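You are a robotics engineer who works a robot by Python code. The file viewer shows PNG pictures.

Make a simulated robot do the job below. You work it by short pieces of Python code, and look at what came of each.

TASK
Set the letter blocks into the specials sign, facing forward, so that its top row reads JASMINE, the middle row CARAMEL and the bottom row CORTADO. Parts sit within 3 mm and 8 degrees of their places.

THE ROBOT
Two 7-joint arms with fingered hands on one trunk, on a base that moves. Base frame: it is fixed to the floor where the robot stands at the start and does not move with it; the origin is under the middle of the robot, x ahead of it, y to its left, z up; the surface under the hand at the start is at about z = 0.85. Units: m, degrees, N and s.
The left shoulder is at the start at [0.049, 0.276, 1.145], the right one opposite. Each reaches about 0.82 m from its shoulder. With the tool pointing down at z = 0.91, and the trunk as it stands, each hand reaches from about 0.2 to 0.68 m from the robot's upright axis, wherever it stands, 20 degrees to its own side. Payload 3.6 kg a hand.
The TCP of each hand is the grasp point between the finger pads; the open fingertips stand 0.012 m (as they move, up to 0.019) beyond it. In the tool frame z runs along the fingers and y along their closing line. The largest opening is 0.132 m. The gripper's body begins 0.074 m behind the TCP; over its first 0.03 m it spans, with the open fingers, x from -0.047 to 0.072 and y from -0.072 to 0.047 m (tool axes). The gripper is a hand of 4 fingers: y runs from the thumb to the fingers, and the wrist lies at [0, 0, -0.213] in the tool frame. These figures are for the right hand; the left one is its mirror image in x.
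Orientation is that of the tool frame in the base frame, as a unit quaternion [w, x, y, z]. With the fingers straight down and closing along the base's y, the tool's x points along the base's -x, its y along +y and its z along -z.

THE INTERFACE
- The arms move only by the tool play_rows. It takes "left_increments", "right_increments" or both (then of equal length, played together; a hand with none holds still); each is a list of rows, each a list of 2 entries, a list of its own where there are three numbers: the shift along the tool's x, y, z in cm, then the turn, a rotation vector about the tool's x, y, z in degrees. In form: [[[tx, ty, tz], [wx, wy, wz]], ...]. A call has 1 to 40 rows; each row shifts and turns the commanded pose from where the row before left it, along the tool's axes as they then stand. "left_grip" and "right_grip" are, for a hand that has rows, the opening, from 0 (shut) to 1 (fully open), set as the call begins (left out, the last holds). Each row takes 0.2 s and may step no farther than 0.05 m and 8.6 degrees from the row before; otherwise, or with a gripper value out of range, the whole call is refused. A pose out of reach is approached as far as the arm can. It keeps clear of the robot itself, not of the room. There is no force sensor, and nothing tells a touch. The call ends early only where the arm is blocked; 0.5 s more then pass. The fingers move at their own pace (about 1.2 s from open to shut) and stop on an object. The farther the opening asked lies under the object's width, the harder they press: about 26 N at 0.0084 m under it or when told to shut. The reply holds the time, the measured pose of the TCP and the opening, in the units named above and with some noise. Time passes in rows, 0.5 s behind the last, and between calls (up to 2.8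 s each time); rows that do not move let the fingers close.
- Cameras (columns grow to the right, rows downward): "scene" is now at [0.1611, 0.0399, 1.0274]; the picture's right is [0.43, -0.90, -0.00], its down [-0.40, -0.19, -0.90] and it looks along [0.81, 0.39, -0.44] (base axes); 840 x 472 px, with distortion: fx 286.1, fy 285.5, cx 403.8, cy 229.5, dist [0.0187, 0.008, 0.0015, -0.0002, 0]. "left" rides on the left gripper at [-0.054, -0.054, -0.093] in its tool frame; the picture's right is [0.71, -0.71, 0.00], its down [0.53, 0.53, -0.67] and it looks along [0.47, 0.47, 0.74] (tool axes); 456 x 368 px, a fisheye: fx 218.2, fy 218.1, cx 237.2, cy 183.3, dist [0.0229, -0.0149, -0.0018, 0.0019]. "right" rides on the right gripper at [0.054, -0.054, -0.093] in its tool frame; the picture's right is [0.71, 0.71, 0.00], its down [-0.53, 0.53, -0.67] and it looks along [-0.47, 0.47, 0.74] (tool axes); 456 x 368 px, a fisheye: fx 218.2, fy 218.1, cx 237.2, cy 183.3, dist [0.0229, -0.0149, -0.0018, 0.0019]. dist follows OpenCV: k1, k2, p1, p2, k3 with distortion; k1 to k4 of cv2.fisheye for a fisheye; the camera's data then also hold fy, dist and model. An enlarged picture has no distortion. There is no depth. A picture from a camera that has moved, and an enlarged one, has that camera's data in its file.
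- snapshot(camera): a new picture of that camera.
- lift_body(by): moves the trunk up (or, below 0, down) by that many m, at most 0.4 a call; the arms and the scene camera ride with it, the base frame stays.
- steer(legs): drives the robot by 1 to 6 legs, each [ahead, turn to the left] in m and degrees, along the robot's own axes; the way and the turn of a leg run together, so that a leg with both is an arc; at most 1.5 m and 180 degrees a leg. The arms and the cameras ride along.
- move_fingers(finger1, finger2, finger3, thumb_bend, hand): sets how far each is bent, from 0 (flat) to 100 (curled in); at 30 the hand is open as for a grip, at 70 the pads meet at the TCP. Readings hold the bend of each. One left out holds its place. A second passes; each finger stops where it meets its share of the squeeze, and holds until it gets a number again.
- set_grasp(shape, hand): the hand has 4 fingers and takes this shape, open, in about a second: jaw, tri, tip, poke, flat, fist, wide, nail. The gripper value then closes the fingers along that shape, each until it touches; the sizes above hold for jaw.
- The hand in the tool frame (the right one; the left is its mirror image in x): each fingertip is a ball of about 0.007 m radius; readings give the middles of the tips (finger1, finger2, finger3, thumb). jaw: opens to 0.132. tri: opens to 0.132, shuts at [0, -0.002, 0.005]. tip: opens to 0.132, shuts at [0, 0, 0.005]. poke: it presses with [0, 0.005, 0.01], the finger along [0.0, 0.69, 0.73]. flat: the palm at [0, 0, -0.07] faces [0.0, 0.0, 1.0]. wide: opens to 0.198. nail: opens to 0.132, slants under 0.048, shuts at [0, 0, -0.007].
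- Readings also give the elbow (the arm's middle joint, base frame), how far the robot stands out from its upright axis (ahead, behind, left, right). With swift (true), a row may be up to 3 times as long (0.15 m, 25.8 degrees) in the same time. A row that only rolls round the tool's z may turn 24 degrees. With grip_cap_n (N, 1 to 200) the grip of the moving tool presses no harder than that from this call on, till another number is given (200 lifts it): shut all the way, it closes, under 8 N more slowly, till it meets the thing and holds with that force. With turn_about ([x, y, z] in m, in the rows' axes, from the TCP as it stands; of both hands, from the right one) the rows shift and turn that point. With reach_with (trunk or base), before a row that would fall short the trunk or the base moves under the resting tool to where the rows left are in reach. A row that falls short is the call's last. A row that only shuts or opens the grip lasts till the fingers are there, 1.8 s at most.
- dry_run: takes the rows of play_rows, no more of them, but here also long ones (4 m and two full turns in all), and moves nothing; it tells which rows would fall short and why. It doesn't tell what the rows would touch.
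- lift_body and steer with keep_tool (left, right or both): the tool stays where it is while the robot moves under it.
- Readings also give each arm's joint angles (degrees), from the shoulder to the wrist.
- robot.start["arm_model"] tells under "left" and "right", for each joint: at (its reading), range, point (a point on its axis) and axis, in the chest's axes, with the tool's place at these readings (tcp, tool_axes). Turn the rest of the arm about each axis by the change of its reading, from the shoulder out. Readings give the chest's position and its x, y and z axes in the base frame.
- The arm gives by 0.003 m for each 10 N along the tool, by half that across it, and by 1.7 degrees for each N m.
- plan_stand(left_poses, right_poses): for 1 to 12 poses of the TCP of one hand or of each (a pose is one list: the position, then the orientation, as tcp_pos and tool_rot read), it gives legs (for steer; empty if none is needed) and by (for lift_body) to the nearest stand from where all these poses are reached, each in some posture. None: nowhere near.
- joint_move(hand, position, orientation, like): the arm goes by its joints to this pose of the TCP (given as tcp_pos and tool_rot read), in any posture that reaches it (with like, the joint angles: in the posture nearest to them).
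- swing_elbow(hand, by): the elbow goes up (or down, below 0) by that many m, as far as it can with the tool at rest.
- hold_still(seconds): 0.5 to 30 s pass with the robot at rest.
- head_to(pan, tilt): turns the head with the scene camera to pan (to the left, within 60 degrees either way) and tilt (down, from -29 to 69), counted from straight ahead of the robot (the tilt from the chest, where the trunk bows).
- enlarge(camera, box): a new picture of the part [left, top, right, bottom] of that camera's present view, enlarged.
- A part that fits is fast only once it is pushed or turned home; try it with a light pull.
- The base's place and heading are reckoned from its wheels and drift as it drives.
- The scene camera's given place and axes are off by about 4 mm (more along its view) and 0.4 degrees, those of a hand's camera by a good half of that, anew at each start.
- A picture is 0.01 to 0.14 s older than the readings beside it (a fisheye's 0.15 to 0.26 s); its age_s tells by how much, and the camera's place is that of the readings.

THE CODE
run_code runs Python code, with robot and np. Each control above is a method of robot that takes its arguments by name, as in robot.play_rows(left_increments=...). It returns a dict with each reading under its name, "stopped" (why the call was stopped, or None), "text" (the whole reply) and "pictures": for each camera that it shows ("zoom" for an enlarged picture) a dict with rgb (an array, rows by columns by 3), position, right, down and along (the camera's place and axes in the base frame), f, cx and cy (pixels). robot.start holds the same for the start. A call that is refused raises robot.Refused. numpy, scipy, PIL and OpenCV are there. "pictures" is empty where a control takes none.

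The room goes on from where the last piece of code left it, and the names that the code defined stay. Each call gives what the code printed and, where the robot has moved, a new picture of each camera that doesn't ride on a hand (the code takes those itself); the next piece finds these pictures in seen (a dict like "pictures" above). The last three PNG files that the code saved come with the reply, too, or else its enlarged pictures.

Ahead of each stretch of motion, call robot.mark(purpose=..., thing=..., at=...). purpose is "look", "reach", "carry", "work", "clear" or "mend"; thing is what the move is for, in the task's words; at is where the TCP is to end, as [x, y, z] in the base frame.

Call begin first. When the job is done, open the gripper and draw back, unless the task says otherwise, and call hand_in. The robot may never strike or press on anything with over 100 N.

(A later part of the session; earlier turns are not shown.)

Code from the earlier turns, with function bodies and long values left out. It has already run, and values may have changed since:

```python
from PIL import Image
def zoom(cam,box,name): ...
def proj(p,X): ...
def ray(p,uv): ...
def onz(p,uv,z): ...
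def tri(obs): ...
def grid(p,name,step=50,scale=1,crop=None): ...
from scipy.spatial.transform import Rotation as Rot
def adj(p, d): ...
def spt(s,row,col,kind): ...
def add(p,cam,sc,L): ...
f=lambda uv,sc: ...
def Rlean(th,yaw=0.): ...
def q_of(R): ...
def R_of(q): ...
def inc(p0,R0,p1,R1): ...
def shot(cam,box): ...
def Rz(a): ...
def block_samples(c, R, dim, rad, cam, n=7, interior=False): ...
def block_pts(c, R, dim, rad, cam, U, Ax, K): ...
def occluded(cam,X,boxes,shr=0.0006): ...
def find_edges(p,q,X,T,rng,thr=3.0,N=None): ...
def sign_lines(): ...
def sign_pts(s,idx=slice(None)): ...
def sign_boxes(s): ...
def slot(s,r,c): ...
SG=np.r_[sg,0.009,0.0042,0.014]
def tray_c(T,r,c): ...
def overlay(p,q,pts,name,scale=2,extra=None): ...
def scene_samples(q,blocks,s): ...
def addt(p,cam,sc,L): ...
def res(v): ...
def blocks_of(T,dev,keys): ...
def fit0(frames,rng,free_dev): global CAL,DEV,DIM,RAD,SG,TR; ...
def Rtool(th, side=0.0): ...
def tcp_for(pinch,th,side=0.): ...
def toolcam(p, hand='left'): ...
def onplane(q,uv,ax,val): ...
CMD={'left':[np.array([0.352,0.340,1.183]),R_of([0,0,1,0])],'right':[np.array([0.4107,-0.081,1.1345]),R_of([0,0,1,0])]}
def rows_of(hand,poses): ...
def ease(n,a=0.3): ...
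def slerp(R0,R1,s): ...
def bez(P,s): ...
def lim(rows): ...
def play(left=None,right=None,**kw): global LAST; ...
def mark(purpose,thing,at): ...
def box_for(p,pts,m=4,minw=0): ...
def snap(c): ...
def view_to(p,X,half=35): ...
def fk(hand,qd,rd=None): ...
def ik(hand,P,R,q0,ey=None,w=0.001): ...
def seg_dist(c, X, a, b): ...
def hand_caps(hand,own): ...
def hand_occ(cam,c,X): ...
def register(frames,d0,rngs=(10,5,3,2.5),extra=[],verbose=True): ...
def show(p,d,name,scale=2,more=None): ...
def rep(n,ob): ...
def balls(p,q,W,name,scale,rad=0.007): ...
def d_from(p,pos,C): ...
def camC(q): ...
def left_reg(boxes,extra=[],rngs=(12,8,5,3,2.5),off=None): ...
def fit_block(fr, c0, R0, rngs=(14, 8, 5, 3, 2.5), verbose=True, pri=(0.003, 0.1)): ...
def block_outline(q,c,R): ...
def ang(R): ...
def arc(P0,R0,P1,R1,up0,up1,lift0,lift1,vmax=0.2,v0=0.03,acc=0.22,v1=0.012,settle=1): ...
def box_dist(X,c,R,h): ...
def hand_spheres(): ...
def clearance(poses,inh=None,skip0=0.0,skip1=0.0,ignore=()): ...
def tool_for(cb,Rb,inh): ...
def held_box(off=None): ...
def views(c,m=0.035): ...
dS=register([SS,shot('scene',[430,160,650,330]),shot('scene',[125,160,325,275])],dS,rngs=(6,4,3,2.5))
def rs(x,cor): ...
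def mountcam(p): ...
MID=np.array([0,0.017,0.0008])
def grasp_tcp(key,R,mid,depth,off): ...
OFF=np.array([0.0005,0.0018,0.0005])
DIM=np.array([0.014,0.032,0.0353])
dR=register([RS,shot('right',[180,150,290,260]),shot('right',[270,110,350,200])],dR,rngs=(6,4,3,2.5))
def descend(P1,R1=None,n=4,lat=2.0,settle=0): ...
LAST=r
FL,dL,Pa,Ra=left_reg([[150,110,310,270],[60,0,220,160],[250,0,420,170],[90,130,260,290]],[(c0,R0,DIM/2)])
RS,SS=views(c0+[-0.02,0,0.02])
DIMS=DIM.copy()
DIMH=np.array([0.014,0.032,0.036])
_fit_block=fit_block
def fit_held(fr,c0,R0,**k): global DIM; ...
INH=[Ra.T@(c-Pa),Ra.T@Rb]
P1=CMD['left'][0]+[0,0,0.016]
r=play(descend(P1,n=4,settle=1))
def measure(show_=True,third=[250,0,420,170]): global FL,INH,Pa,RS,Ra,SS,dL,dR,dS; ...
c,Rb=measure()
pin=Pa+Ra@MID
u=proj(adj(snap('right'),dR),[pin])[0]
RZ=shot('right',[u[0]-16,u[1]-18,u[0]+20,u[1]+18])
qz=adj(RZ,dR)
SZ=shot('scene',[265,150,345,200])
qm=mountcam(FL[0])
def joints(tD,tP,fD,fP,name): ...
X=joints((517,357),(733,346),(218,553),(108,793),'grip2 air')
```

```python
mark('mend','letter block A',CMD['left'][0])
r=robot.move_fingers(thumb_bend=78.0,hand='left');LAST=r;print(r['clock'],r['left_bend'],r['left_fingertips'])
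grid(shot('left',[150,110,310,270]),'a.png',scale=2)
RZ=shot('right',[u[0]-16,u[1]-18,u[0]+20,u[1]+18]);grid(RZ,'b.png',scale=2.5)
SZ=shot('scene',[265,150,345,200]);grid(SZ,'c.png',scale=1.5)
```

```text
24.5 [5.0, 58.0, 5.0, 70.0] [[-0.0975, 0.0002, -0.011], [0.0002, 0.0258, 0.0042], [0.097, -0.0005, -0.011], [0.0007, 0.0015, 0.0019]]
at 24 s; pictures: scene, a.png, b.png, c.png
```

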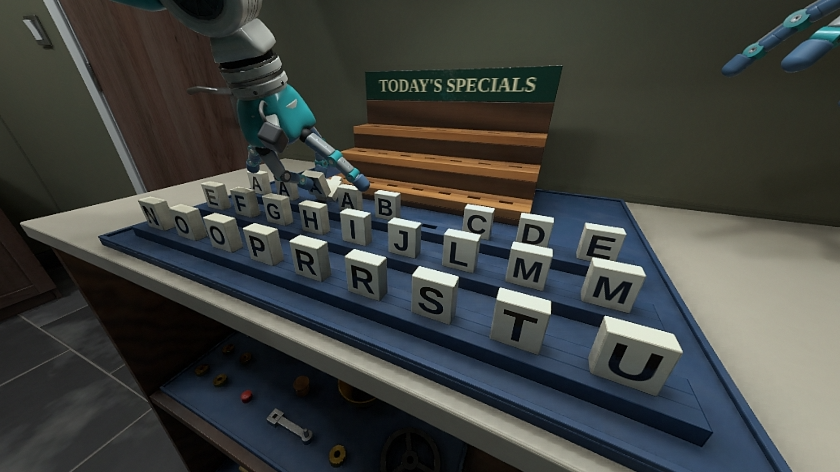

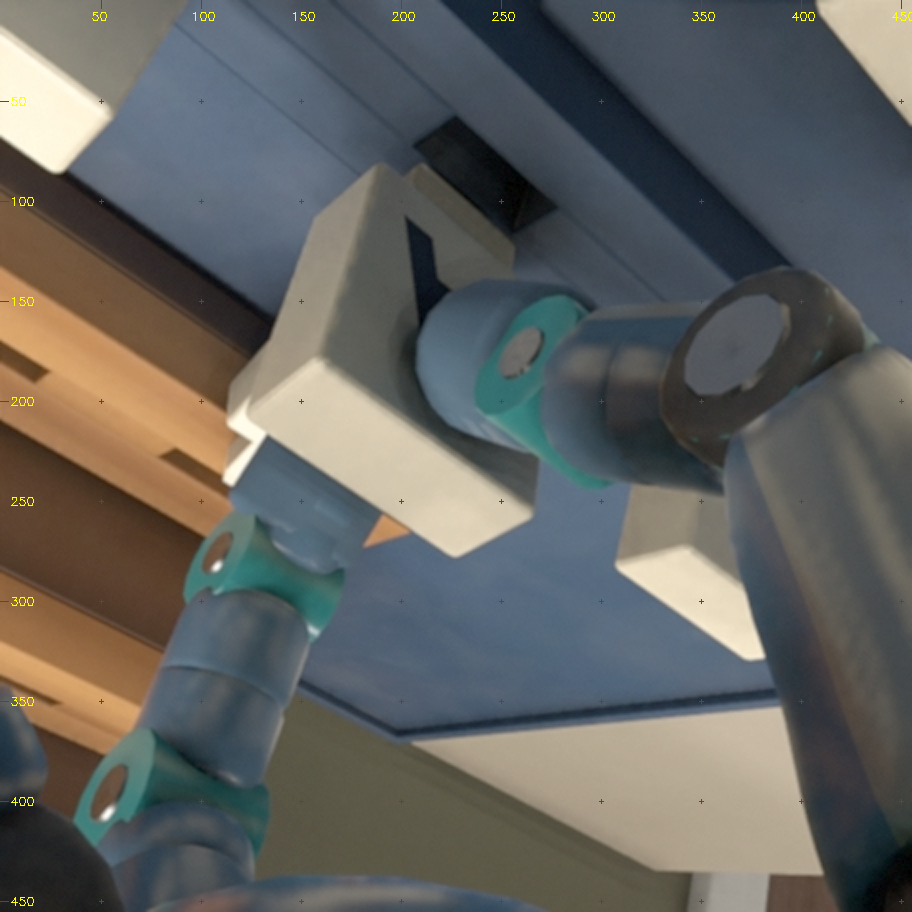

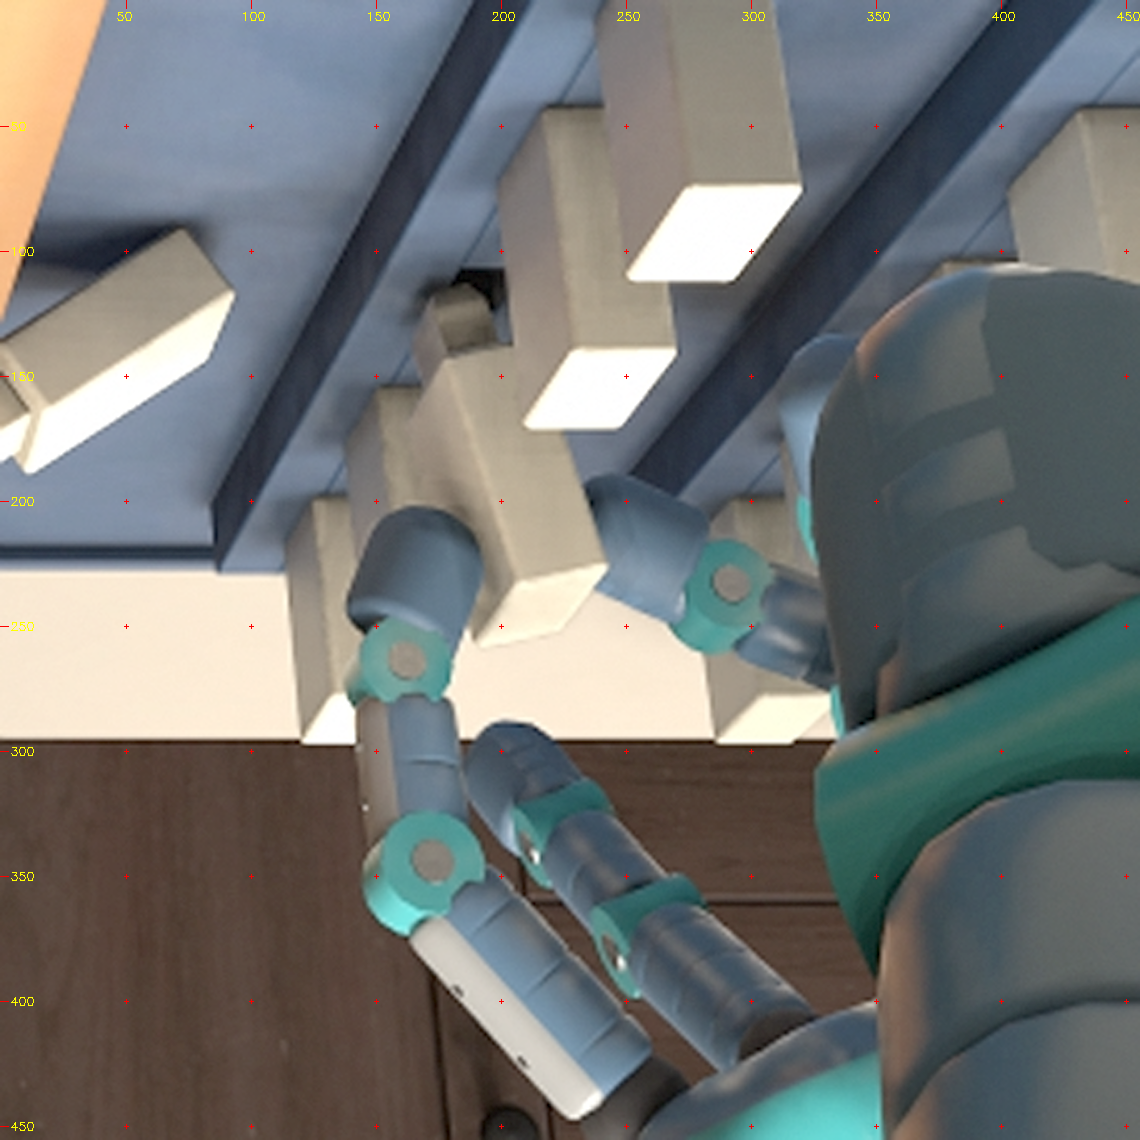

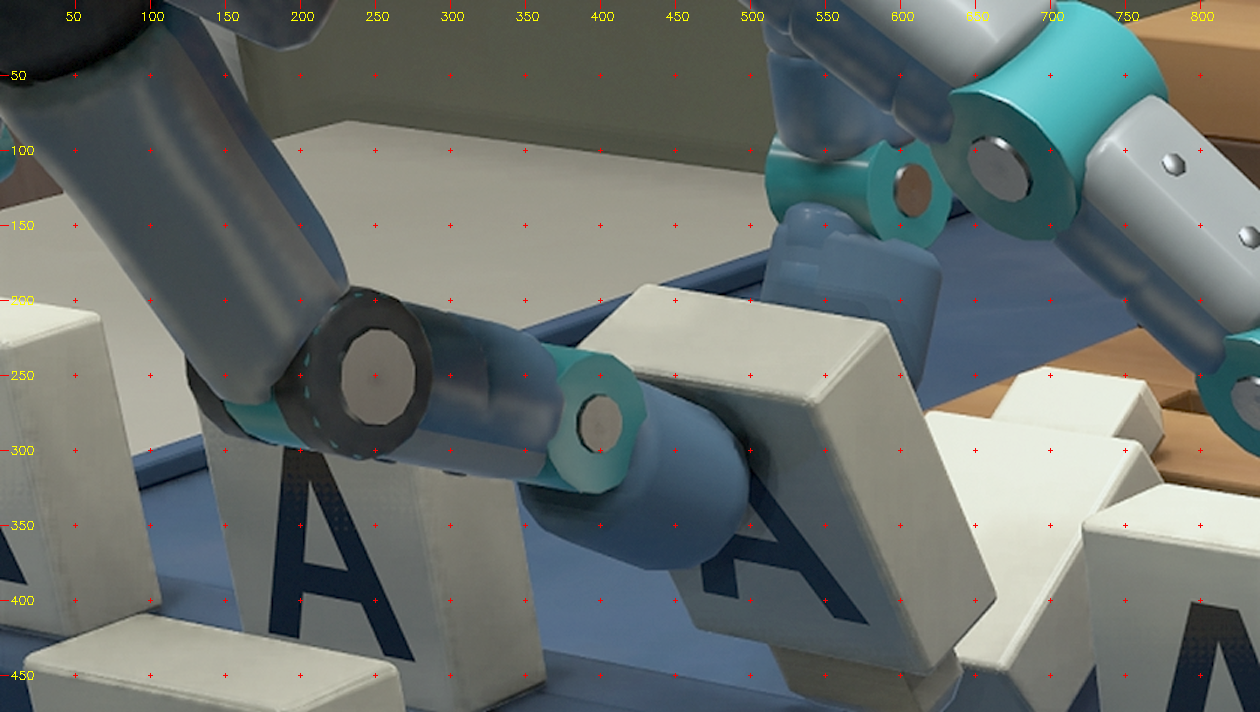

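```python
SS=shot('scene',[250,140,380,220])
Rg=Rz(SG[3])@Rot.from_rotvec([0,np.radians(-22),0]).as_matrix()
c_,R_,n=fit_held([(SS,dS)],c+[0.001,0,0],Rg,rngs=(14,8,5,3,2.5),pri=(.002,.1));print(c_,ang(R_))
r=robot.hold_still(seconds=0.5);LAST=r;print(r['clock'],r['left_bend'],r['left_fingertips'])
grid(shot('left',[150,110,310,270]),'a.png',scale=2)
RZ=shot('right',[u[0]-16,u[1]-18,u[0]+20,u[1]+18]);grid(RZ,'b.png',scale=2.5)
SZ=shot('scene',[265,150,345,200]);grid(SZ,'c.png',scale=1.5)
```

```text
block fit [('scene', 57, 53, 0.16)]
[0.4743 0.3309 0.9026] [  2.3 -21.8   0.7]
25.0 [5.0, 59.0, 5.0, 72.0] [[-0.0975, 0.0002, -0.011], [0.0002, 0.0258, 0.0042], [0.097, -0.0005, -0.011], [0.0004, 0.0022, 0.0015]]
at 25 s; pictures: scene, a.png, b.png, c.png
```

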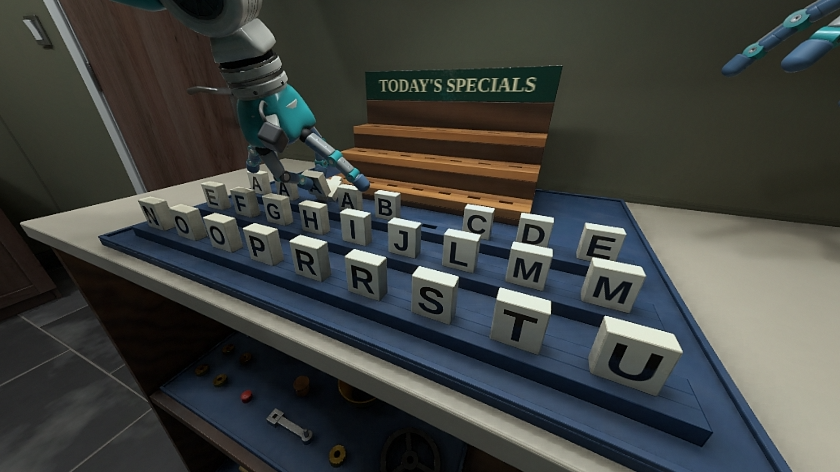

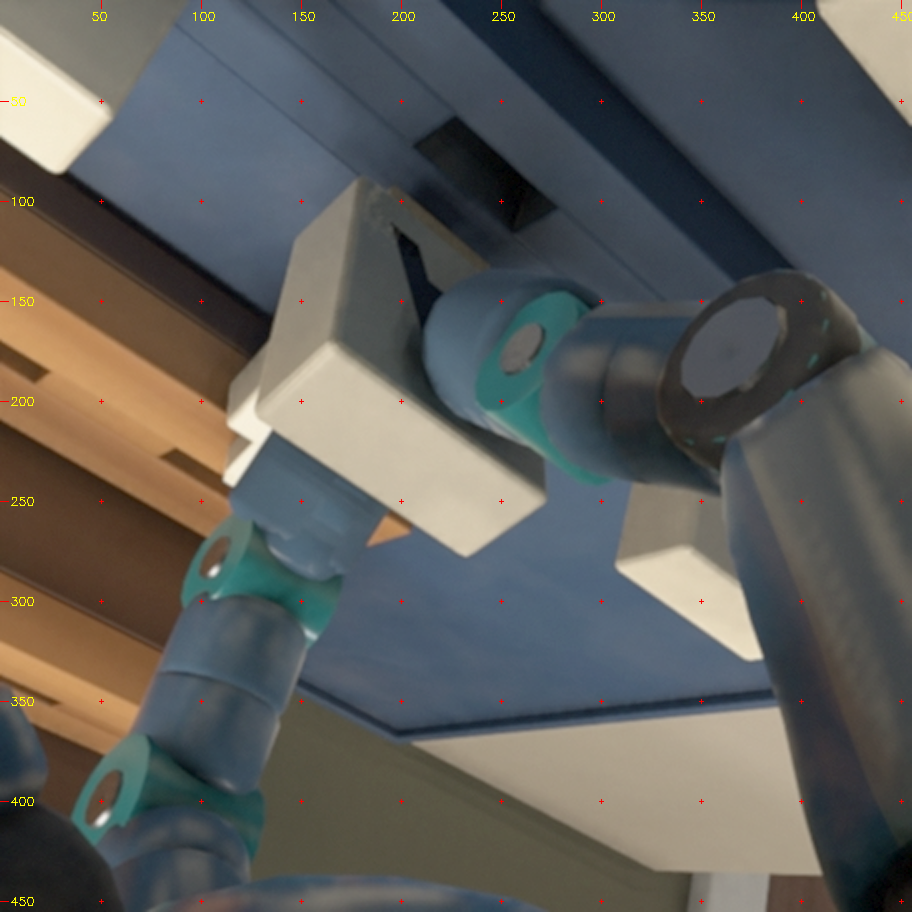

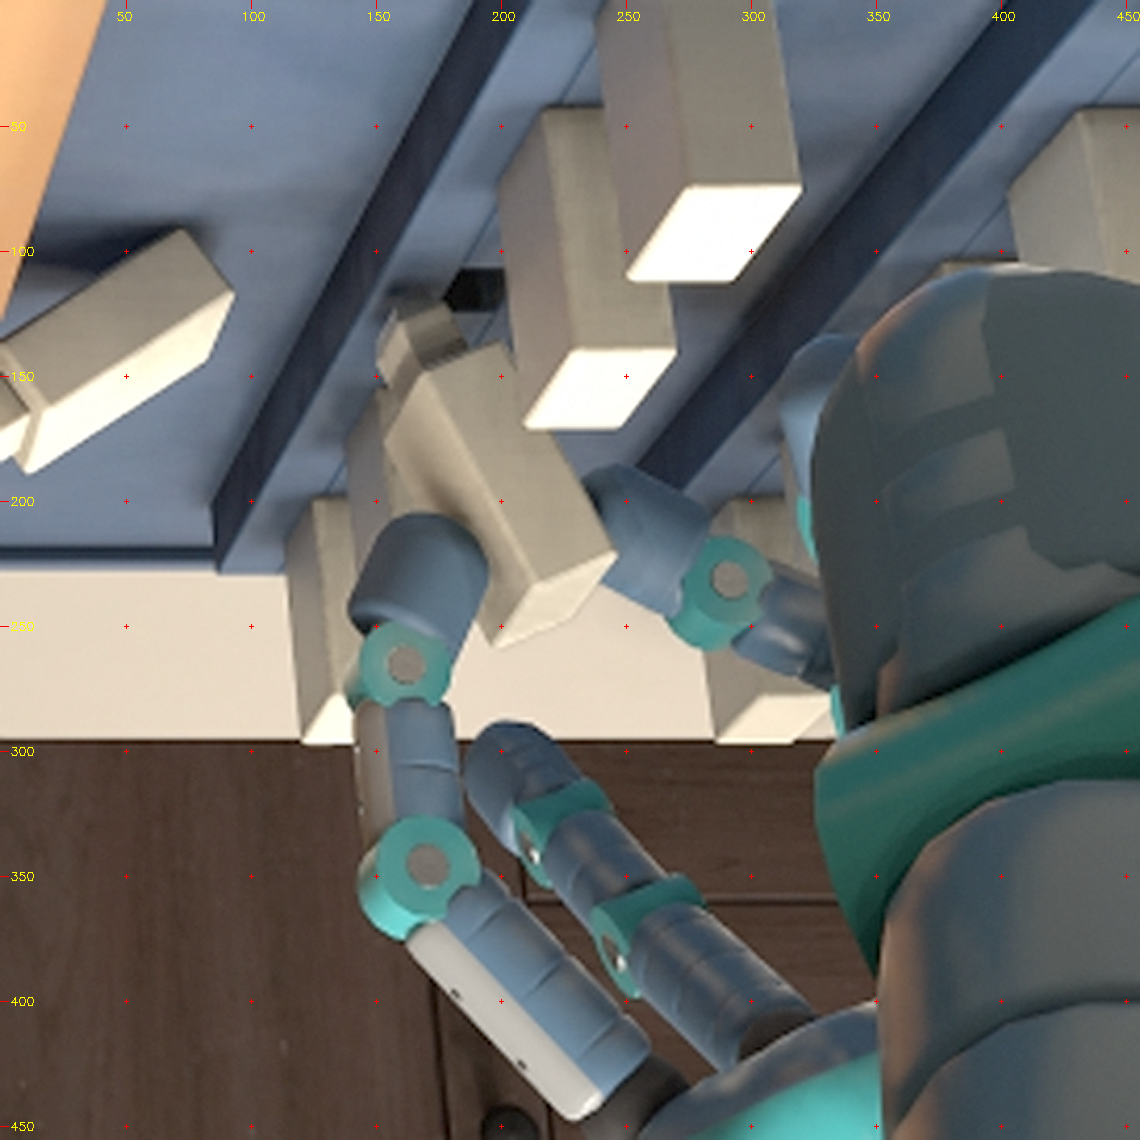

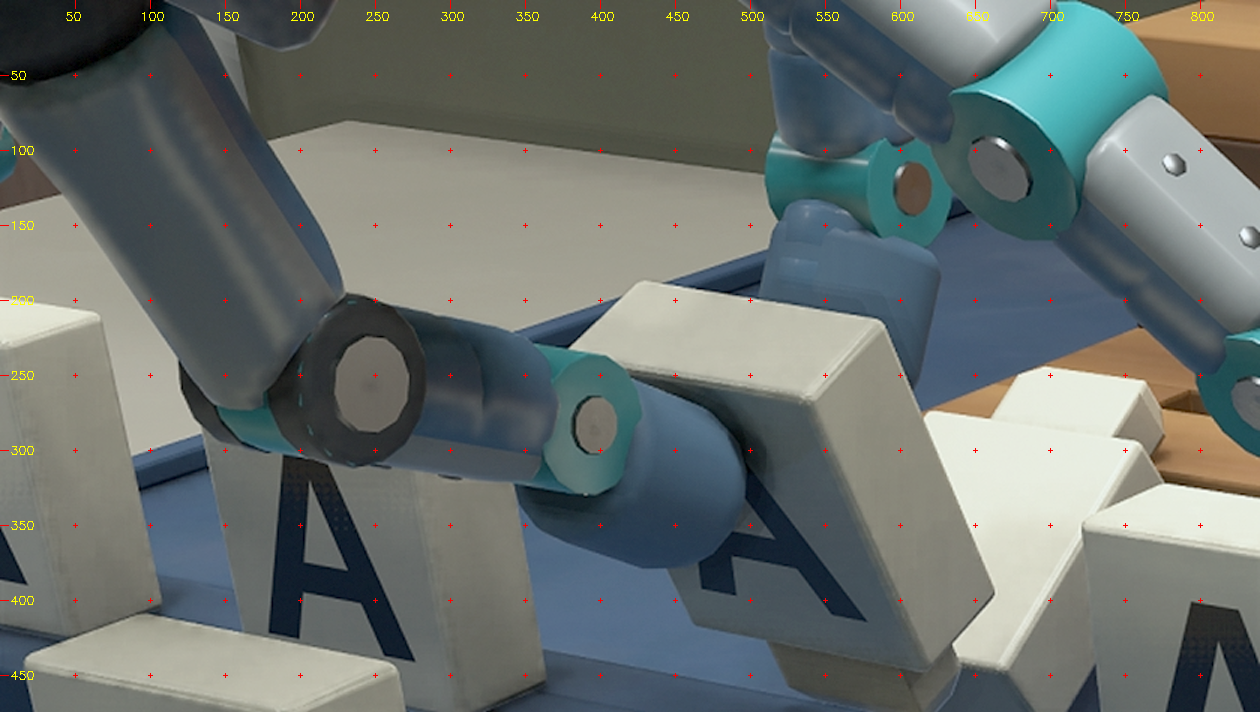

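```python
def measure(show_=True,third=[250,0,420,170],rngs=(24,14,8,5,3,2.5)):
    global FL,dL,Pa,Ra,RS,SS,dR,dS,INH
    c,Rb=held_box();ex=[(c-Rb[:,2]*0.006,Rb,DIM/2+[0,0,0.006])]
    FL,dL,Pa,Ra=left_reg([[150,110,310,270],[60,0,220,160],third,[90,130,260,290],[170,40,310,180]],ex)
    c,Rb=Pa+Ra@INH[0],Ra@INH[1]
    RS,SS=views(c)
    dR=register([RS,shot('right',[180,150,290,260])],dR,rngs=(6,4,3,2.5),extra=ex,verbose=False);dS=register([SS,shot('scene',[430,160,650,330]),shot('scene',[125,160,325,275])],dS,rngs=(6,4,3,2.5),extra=ex,verbose=False)
    FB=shot('left',[175,105,275,225])
    fr=[(FB,dL),(RS,dR),(SS,dS)]
    best=None
    for a in(0,-5,5):
        Rg=Rb@Rot.from_rotvec([0,np.radians(a),0]).as_matrix();cg=c+(Rb[:,2]-Rg[:,2])*0.008
        o=fit_held(fr,cg,Rg,rngs=rngs,verbose=False)
        if best is None or o[2]>best[2]: best=o
    c,Rb,n=fit_held(fr,best[0],best[1],rngs=(3,2.5))
    old=INH;INH=[Ra.T@(c-Pa),Ra.T@Rb]
    print(' block',c,'ang',ang(Rb),'in hand',(INH[0]*1000).round(2),'phi',np.degrees(np.arctan2(INH[1][2,0],INH[1][1,0])).round(1),'change',((INH[0]-old[0])*1000).round(2))
    if show_:
        ims=[show(p,d,None,1.25,block_outline(adj(p,d),c,Rb)) for p,d in fr]
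        Image.fromarray(np.hstack(ims[:2])).save('a.png');Image.fromarray(ims[2]).save('b.png')
    return c,Rb
Rg=Rz(SG[3])@Rot.from_rotvec([0,np.radians(-22),0]).as_matrix();INH=[Ra.T@(c_-Pa),Ra.T@Rg]
c,Rb=measure()
print('tips',(np.array(LAST['left_fingertips'])[[1,3]]-INH[0])@INH[1]*1000)
def seat_pose(row,col,tilt,gap,up=0.0,dx=0.0):
    Rb=Rz(SG[3])@Rot.from_rotvec([0,np.radians(-tilt),0]).as_matrix();m=(0.009-gap)/2
    cb=slot(SG,row,col)+[dx,0,-m+up]+Rb[:,2]*(0.018+gap+m)
    return tool_for(cb,Rb,INH)
Pf,Rh=seat_pose(0,4,9,0.0035);Phv=Pf+[-0.0005,0,0.0135]-OFF
path=arc(*CMD['left'],Phv,Rh,0.015,0.006,0.04,0.035,v0=0.03,acc=0.2,settle=2)
print(len(path),clearance(path,INH,0.003),clearance([(Pf-OFF,Rh)],None,0.19))
print(robot.dry_run(left_increments=rows_of('left',path))['text'][:60])
```

```text
reg left n 336 med 0.28 in 0.84 d [ 2.3 -0.3 -2.1  1.2  4.4 -2.8]
 actual-cmd mm [ 0.74  1.89 -0.42] deg [ 0.33 -0.09 -0.03]
 block fit [('left', 50, 43, 0.22), ('right', 52, 21, 0.88), ('scene', 60, 56, 0.22)]
 block [0.4729 0.33   0.9036] ang [  1.4 -21.5   0.4] in hand [-0.53 13.89 10.91] phi -1.4 change [-0.76 -1.17 -0.44]
tips [[ 12.0757   0.7875   6.3968]
 [-11.4474   1.1707   9.6844]]
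14 {'hand': (0.0124, ('sign', 1), 13), 'block': (0.0048, ('sign', 0), 13)} {'hand': (0.0066, ('sign', 1), 0), 'block': (1, None)}
every row is in reach
left fingertips at the last pose, as n
at 25 s; pictures: scene, a.png, b.png
```

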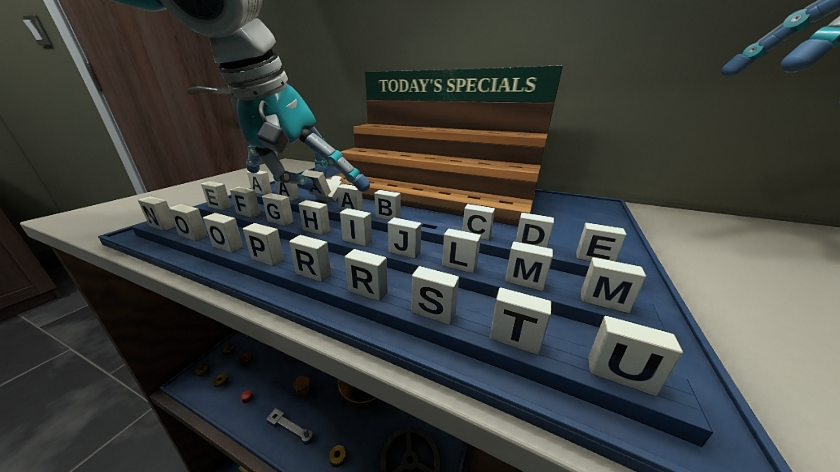

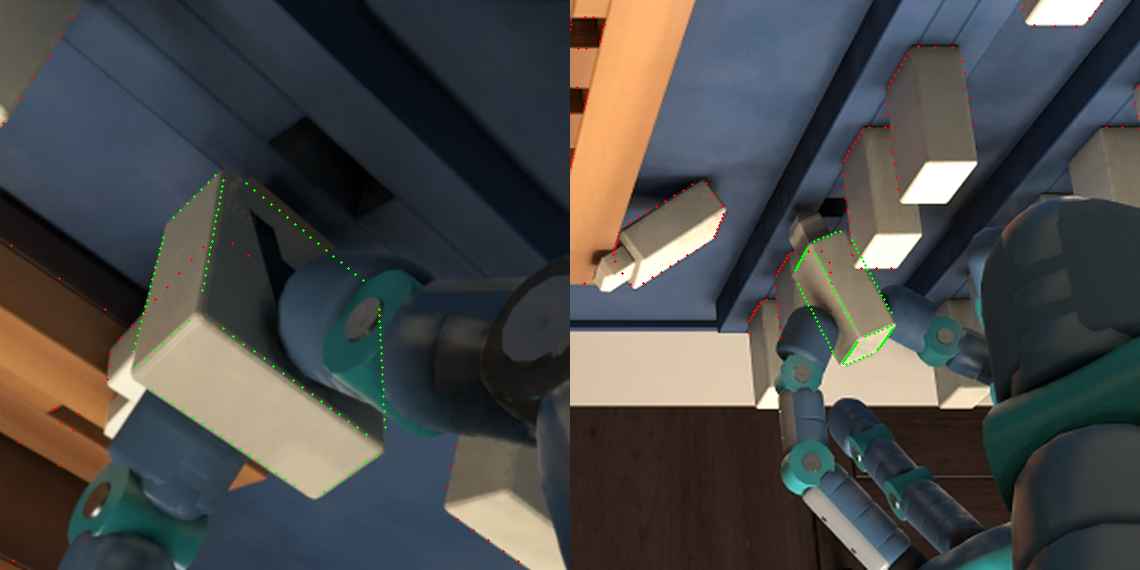

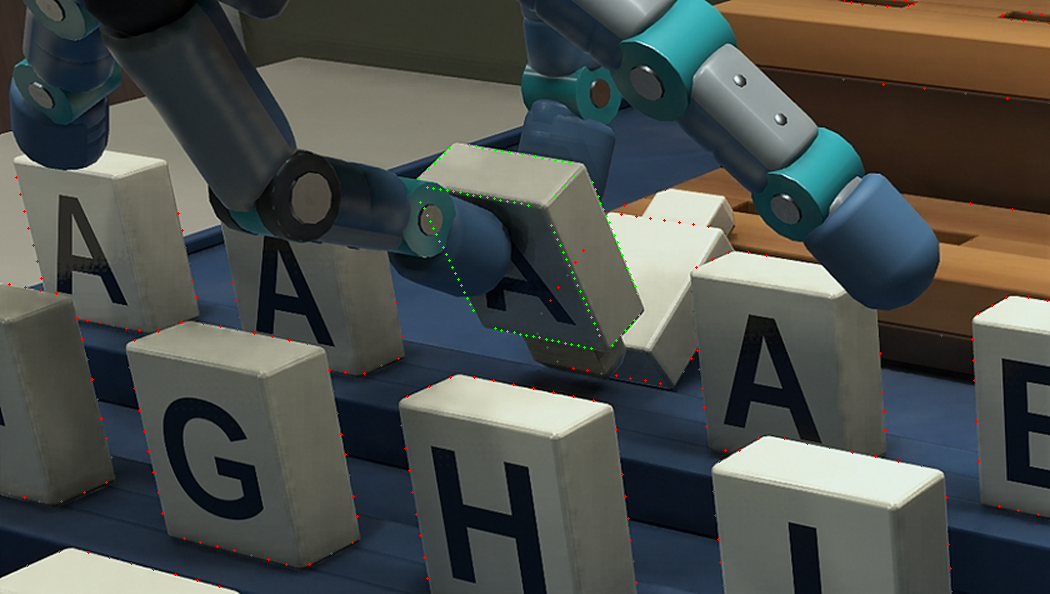

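```python
mark('carry','letter block A',Pf)
r=play(path);print(r['left_bend'],r['left_fingertips'])
c,Rb=measure()
def tab_err(c,Rb,row,col):
    t=c-Rb[:,2]*0.030;return (Rz(SG[3]).T@(t-slot(SG,row,col))*1000).round(2)
print('tab tip rel slot',tab_err(c,Rb,0,4))
```

```text
left t 28.0 stopped None read-cmd mm [2.9 0.6 1. ] deg [-0.19 -0.4  -0.05]
[5.0, 59.0, 5.0, 72.0] [[-0.0975, 0.0002, -0.011], [0.0002, 0.0258, 0.0042], [0.097, -0.0005, -0.011], [0.0004, 0.0022, 0.0015]]
 reg left n 212 med 0.27 in 0.83 d [ 2.2 -0.3 -2.3  4.6  4.4 -2.8]
 actual-cmd mm [1.71 2.66 0.23] deg [ 0.   -0.28 -0.1 ]
 block fit [('left', 30, 13, 1.01), ('right', 48, 23, 0.81), ('scene', 61, 58, 0.29)]
 block [0.5702 0.1644 0.9156] ang [ -0.4 -10.2  -2.9] in hand [-0.5  14.92 12.3 ] phi -2.3 change [0.02 1.02 1.39]
tab tip rel slot [3.45 0.51 3.75]
at 28 s; pictures: scene, a.png, b.png
```

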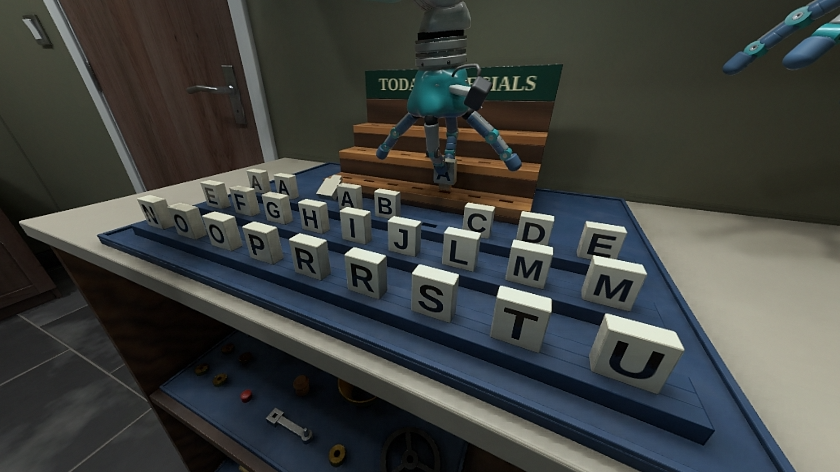

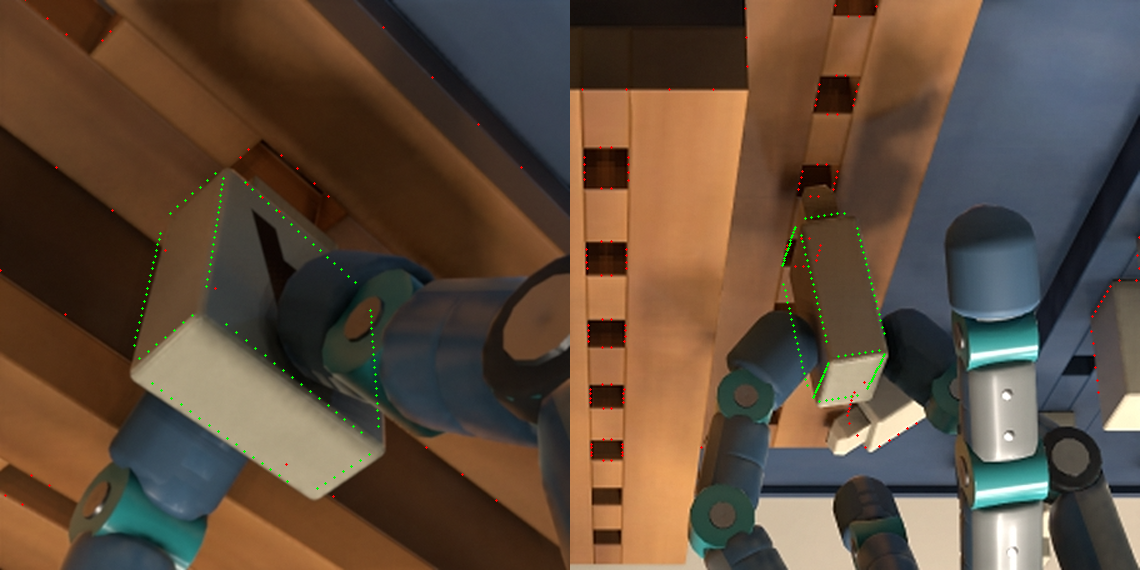

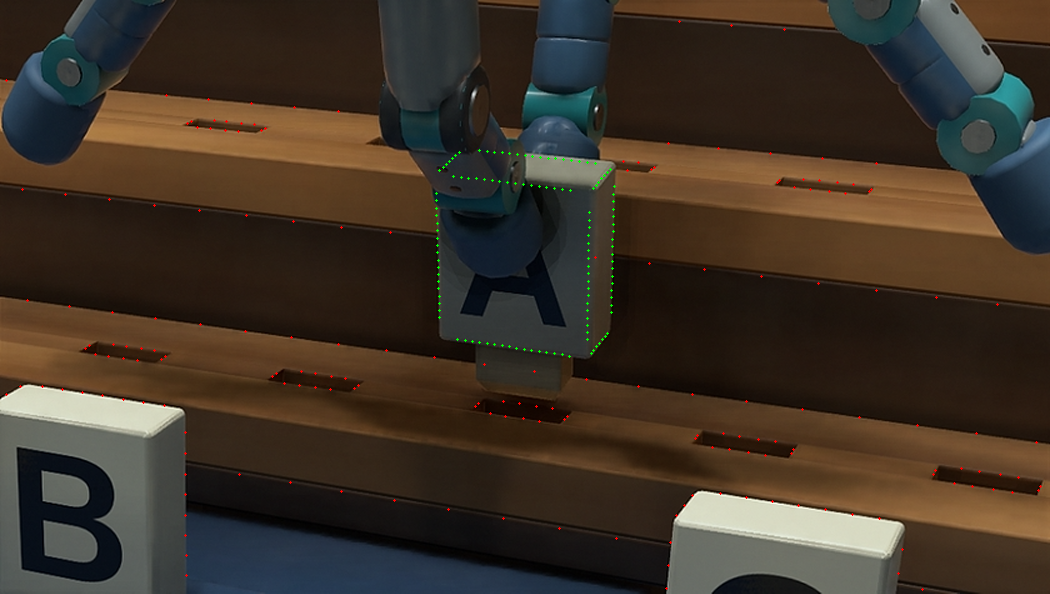

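```python
INH0=[INH[0]-np.array([0.02,1.02,1.39])/1000,INH[1]@Rot.from_rotvec(np.radians([0,-0.9,2.9])).as_matrix()]
c0,R0=Pa+Ra@INH0[0],Ra@INH0[1];print('pred',tab_err(c0,R0,0,4),ang(R0),c0)
FB=shot('left',[175,105,275,225])
for nm,fr in(('left',[(FB,dL)]),('right',[(RS,dR)]),('scene',[(SS,dS)]),('l+r',[(FB,dL),(RS,dR)]),('all',[(FB,dL),(RS,dR),(SS,dS)])):
    c_,R_,n=fit_held(fr,c0,R0,rngs=(8,5,3,2.5),pri=(.001,.03));print(nm,fr[0][0]['age_s'],c_,ang(R_),tab_err(c_,R_,0,4))
def tab_outline(c,R):
    P=[]
    for y in(-1,1):
        for x in(-1,1):
            pts=np.array([[x*.0038,y*.009,-.018],[x*.0038,y*.009,-.027],[x*.0025,y*.0077,-.030]])
            P+=[a+(b-a)*t for a,b in zip(pts,pts[1:]) for t in np.linspace(0,1,4)]
    return c+np.array(P)@R.T
PR=snap('right');u=proj(adj(PR,dR),[c0-[0,0,0.012]])[0];RZ=shot('right',[u[0]-14,u[1]-14,u[0]+14,u[1]+14])
for p,d,nm,sc in((FB,dL,'a.png',2),(RZ,dR,'b.png',2.5),(SS,dS,'c.png',1.5)):
    p2=dict(p);p2['rgb']=(255*(p['rgb']/255.)**0.6).astype(np.uint8)
    show(p2,d,nm,sc,np.r_[block_outline(adj(p,d),c0,R0),tab_outline(c0,R0)])
```

```text
pred [2.72 0.51 5.07] [ -0.6 -11.1   0. ] [0.569  0.1644 0.9168]
 block fit [('left', 55, 53, 0.1)]
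left 0.195 [0.569  0.1646 0.9168] [-0.3 -8.4  0. ] [1.36 0.92 4.76]
 block fit [('right', 59, 52, 0.34)]
right 0.216 [0.569  0.1656 0.9162] [ 0.6 -8.7 -0.1] [1.57 2.37 4.21]
 block fit [('scene', 61, 59, 0.14)]
scene 0.037 [0.5689 0.1639 0.9159] [  0.4 -11.    0.7] [2.65 0.59 4.18]
 block fit [('left', 55, 54, 0.18), ('right', 60, 49, 0.31)]
l+r 0.195 [0.5692 0.1647 0.9166] [-0.2 -8.5 -0.1] [1.55 1.01 4.62]
 block fit [('left', 55, 48, 0.23), ('right', 60, 50, 0.28), ('scene', 34, 1, 2.18)]
all 0.195 [0.5692 0.1647 0.9166] [-0.  -8.5 -0.1] [1.56 1.1  4.57]
at 28 s; pictures: a.png, b.png, c.png
```

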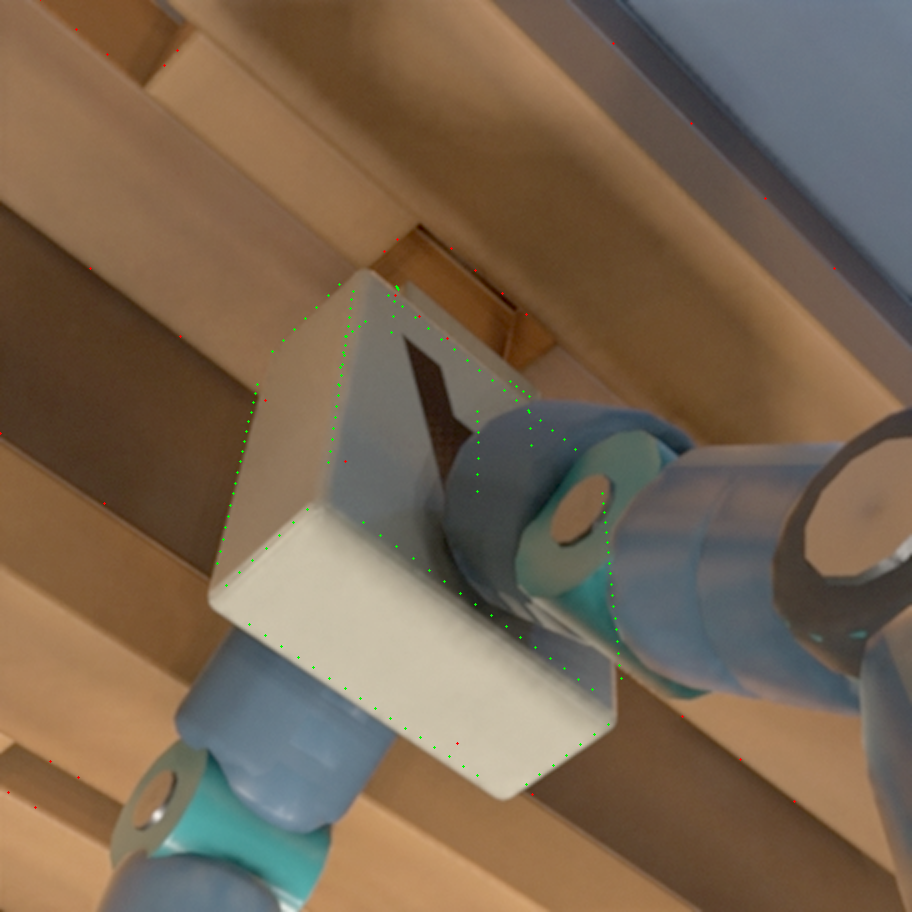

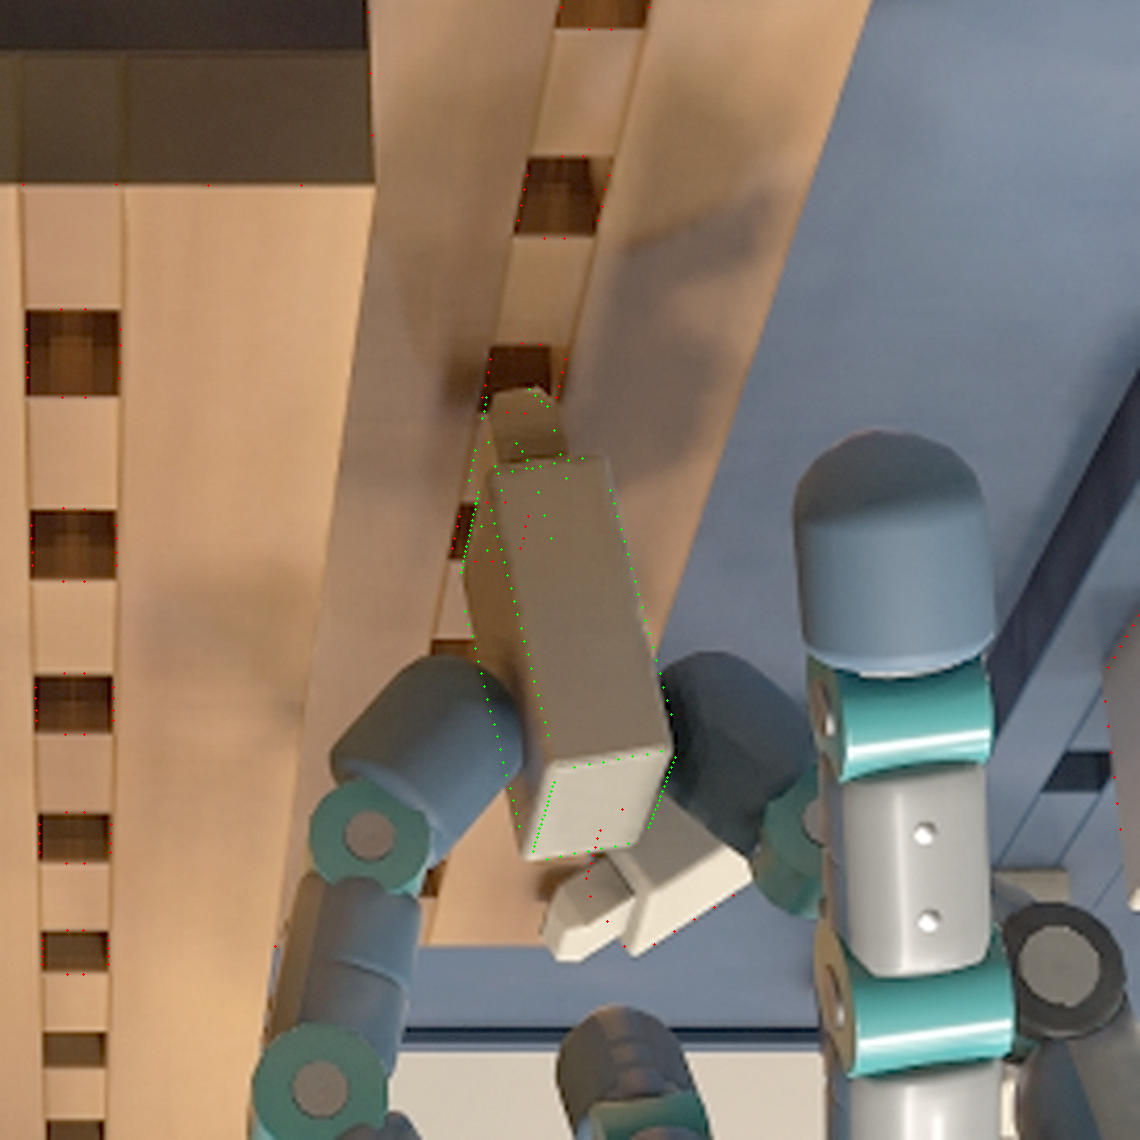

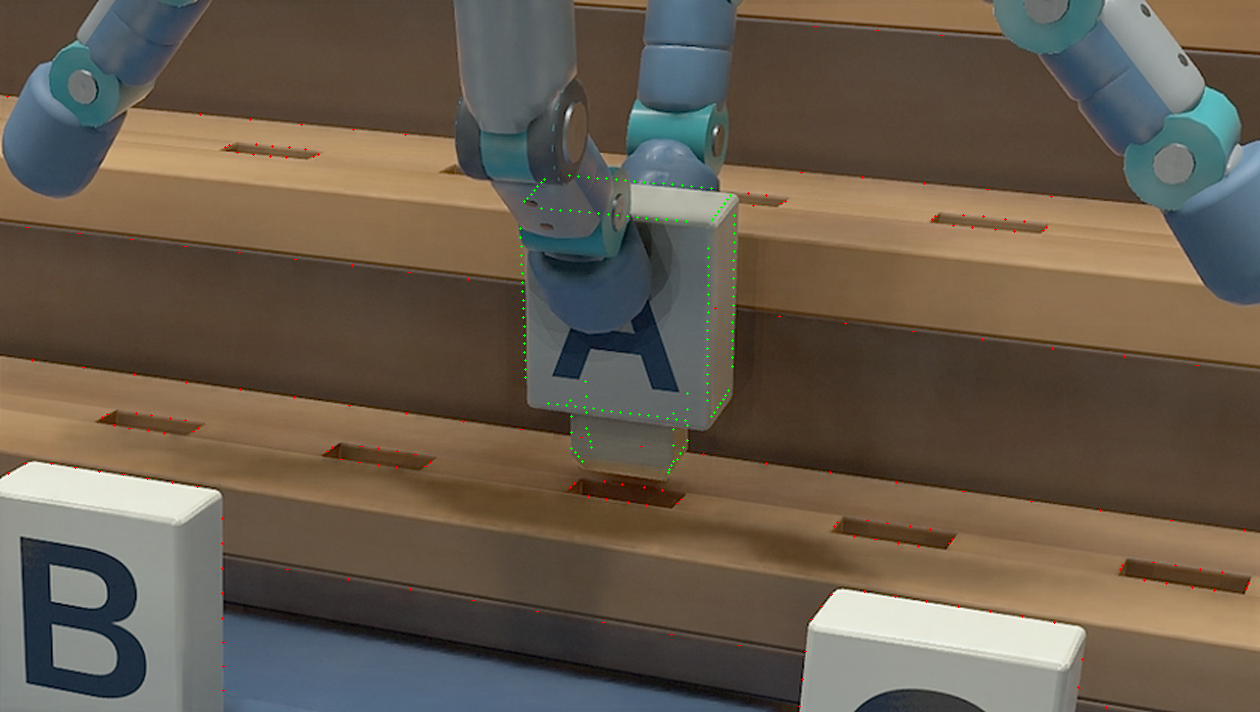

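```python
c_,R_,n=fit_held([(FB,dL),(RS,dR)],c0,R0,rngs=(8,5,3,2.5),pri=(.001,.03));INH=[Ra.T@(c_-Pa),Ra.T@R_]
def measure(show_=True,third=[250,0,420,170],starts=(0,-5,5,-11,11)):
    global FL,dL,Pa,Ra,RS,SS,dR,dS,INH,FB
    c,Rb=held_box();ex=[(c-Rb[:,2]*0.006,Rb,DIM/2+[0,0,0.006])]
    FL,dL,Pa,Ra=left_reg([[150,110,310,270],[60,0,220,160],third,[90,130,260,290],[170,40,310,180]],ex)
    c,Rb=Pa+Ra@INH[0],Ra@INH[1]
    RS,SS=views(c)
    dR=register([RS,shot('right',[180,150,290,260])],dR,rngs=(6,4,3,2.5),extra=ex,verbose=False);dS=register([SS,shot('scene',[430,160,650,330]),shot('scene',[125,160,325,275])],dS,rngs=(6,4,3,2.5),extra=ex,verbose=False)
    FB=shot('left',[175,105,275,225])
    best=None
    for a in starts:
        Rg=Rb@Rot.from_rotvec([0,np.radians(a),0]).as_matrix();cg=c+(Rb[:,2]-Rg[:,2])*0.008
        o=fit_held([(FB,dL)],cg,Rg,rngs=(20,12,8,5,3,2.5),verbose=False,pri=(.0015,.06))
        if best is None or o[2]>best[2]: best=o
        if best[2]>=50: break
    fr=[(FB,dL),(RS,dR),(SS,dS)]
    c,Rb,n=fit_held(fr,best[0],best[1],rngs=(6,4,3,2.5),pri=(.001,.03))
    old=INH;INH=[Ra.T@(c-Pa),Ra.T@Rb]
    print(' left only',best[2],((best[0]-c)*1000).round(1),ang(best[1]),'| block',c,'ang',ang(Rb),'in hand',(INH[0]*1000).round(2),'phi',np.degrees(np.arctan2(INH[1][2,0],INH[1][1,0])).round(1),'change',((INH[0]-old[0])*1000).round(2))
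    if show_:
        ims=[]
        for p,d in fr:
            p2=dict(p);p2['rgb']=(255*(p['rgb']/255.)**0.7).astype(np.uint8)
            ims.append(show(p2,d,None,1,np.r_[block_outline(adj(p,d),c,Rb),tab_outline(c,Rb)]))
        Image.fromarray(np.hstack([ims[0],ims[1],ims[2][:456,220:620]])).save('a.png')
    return c,Rb
r=robot.hold_still(seconds=0.5);LAST=r
c,Rb=measure();print('tab tip rel slot',tab_err(c,Rb,0,4))
```

```text
block fit [('left', 55, 54, 0.18), ('right', 60, 49, 0.31)]
 reg left n 215 med 0.25 in 0.81 d [ 1.9 -1.1 -2.   4.8  3.9 -3.2]
 actual-cmd mm [ 1.79  2.23 -0.56] deg [-0.02 -0.29 -0.09]
 block fit [('left', 50, 38, 0.32), ('right', 58, 46, 0.41), ('scene', 61, 60, 0.27)]
 left only 46 [-0.2  0.   0.2] [-0.2 -8.5 -0.1] | block [0.5693 0.1642 0.9158] ang [-0.3 -8.5 -0.4] in hand [-0.33 14.05 11.2 ] phi -0.7 change [-0.09  0.    0.05]
tab tip rel slot [1.67 0.42 3.79]
at 29 s; pictures: scene, a.png
```

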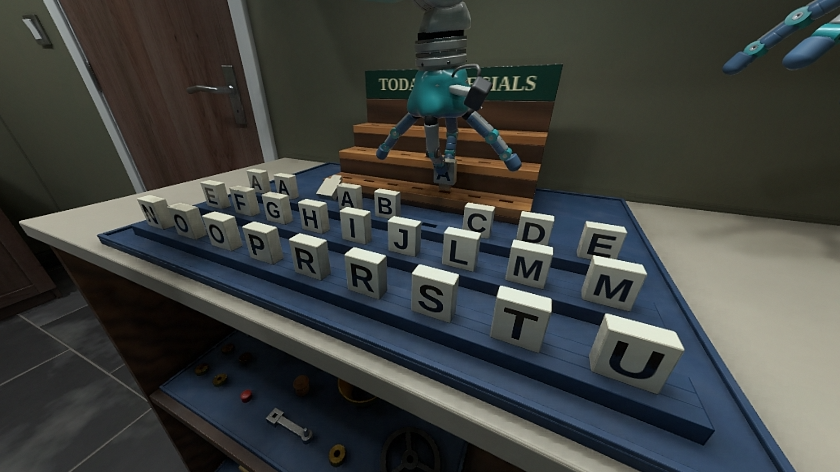

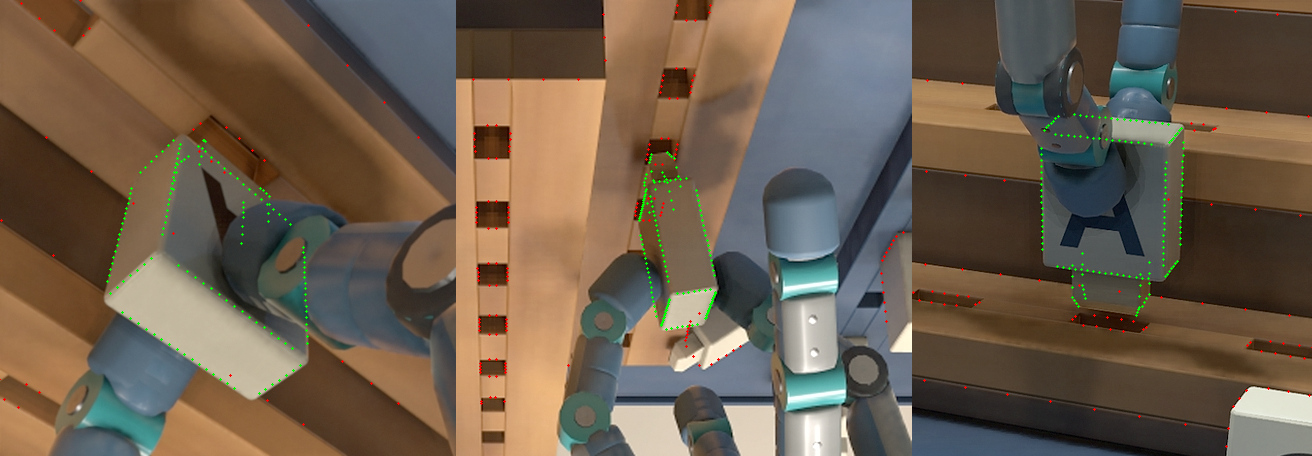

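```python
def insert_rows(c,Rb,row,col,tilt,gap,n=5,fix_rot=True,dx=0.0):
    # shift (and turn) of the commanded pose that takes the measured block to its seat pose
    Rt=Rz(SG[3])@Rot.from_rotvec([0,np.radians(-tilt),0]).as_matrix()
    if not fix_rot: Rt=Rb
    m=(0.009-gap)/2;ct=slot(SG,row,col)+[dx,0,-m]+Rt[:,2]*(0.018+gap+m)
    dRr=Rt@Rb.T;P0,R0=CMD['left'];t0=c-Rb[:,2]*0.03;t1=ct-Rt[:,2]*0.03;out=[]
    dz=t1[2]-t0[2];h=max(t0[2]-slot(SG,row,col)[2],0.001)
    zs=np.array([0.3*h,0.8*h]+list(h+(-dz-h)*np.array([0.25,0.65,1.0])))
    for z,l in zip(zs,(0.75,1,1,1,1)):
        Q=slerp(np.eye(3),dRr,l);t=t0+(t1-t0)*[l,l,0]-[0,0,z]
        out.append((t+Q@(P0-t0),Q@R0))
    return out
ps=insert_rows(c,Rb,0,4,8.5,0.0035,fix_rot=False);print(np.array([p[0]-CMD['left'][0] for p in ps])*1000)
mark('carry','letter block A',ps[-1][0])
r=play(ps+[ps[-1]]*3);print(r['left_bend'],r['left_fingertips'])
c,Rb=measure();print('tab tip rel slot',tab_err(c,Rb,0,4))
```

```text
[[ -0.618   -0.3345  -1.1365]
 [ -0.824   -0.446   -3.0307]
 [ -0.824   -0.446   -5.8975]
 [ -0.824   -0.446   -9.2722]
 [ -0.824   -0.446  -12.225 ]]
left t 30.2 stopped None read-cmd mm [2.3 1.4 1. ] deg [-0.19 -0.4  -0.05]
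[5.0, 59.0, 5.0, 72.0] [[-0.0975, 0.0002, -0.011], [0.0002, 0.0258, 0.0042], [0.097, -0.0005, -0.011], [0.0004, 0.0022, 0.0015]]
 reg left n 185 med 0.24 in 0.83 d [ 2.4 -0.2 -0.7  3.4  4.7 -3.2]
 actual-cmd mm [0.6  2.36 0.07] deg [ 0.03 -0.3  -0.11]
 block fit [('left', 46, 31, 0.44), ('right', 56, 47, 0.3), ('scene', 58, 38, 0.49)]
 left only 41 [-0.1  0.2  0.1] [ -0.6 -10.9   0.1] | block [0.5675 0.1636 0.9044] ang [ -0.1 -10.9   0.4] in hand [-0.54 14.35 11.05] phi -3.0 change [-0.21  0.3  -0.15]
tab tip rel slot [ 1.15  0.02 -7.4 ]
at 30 s; pictures: scene, a.png
```

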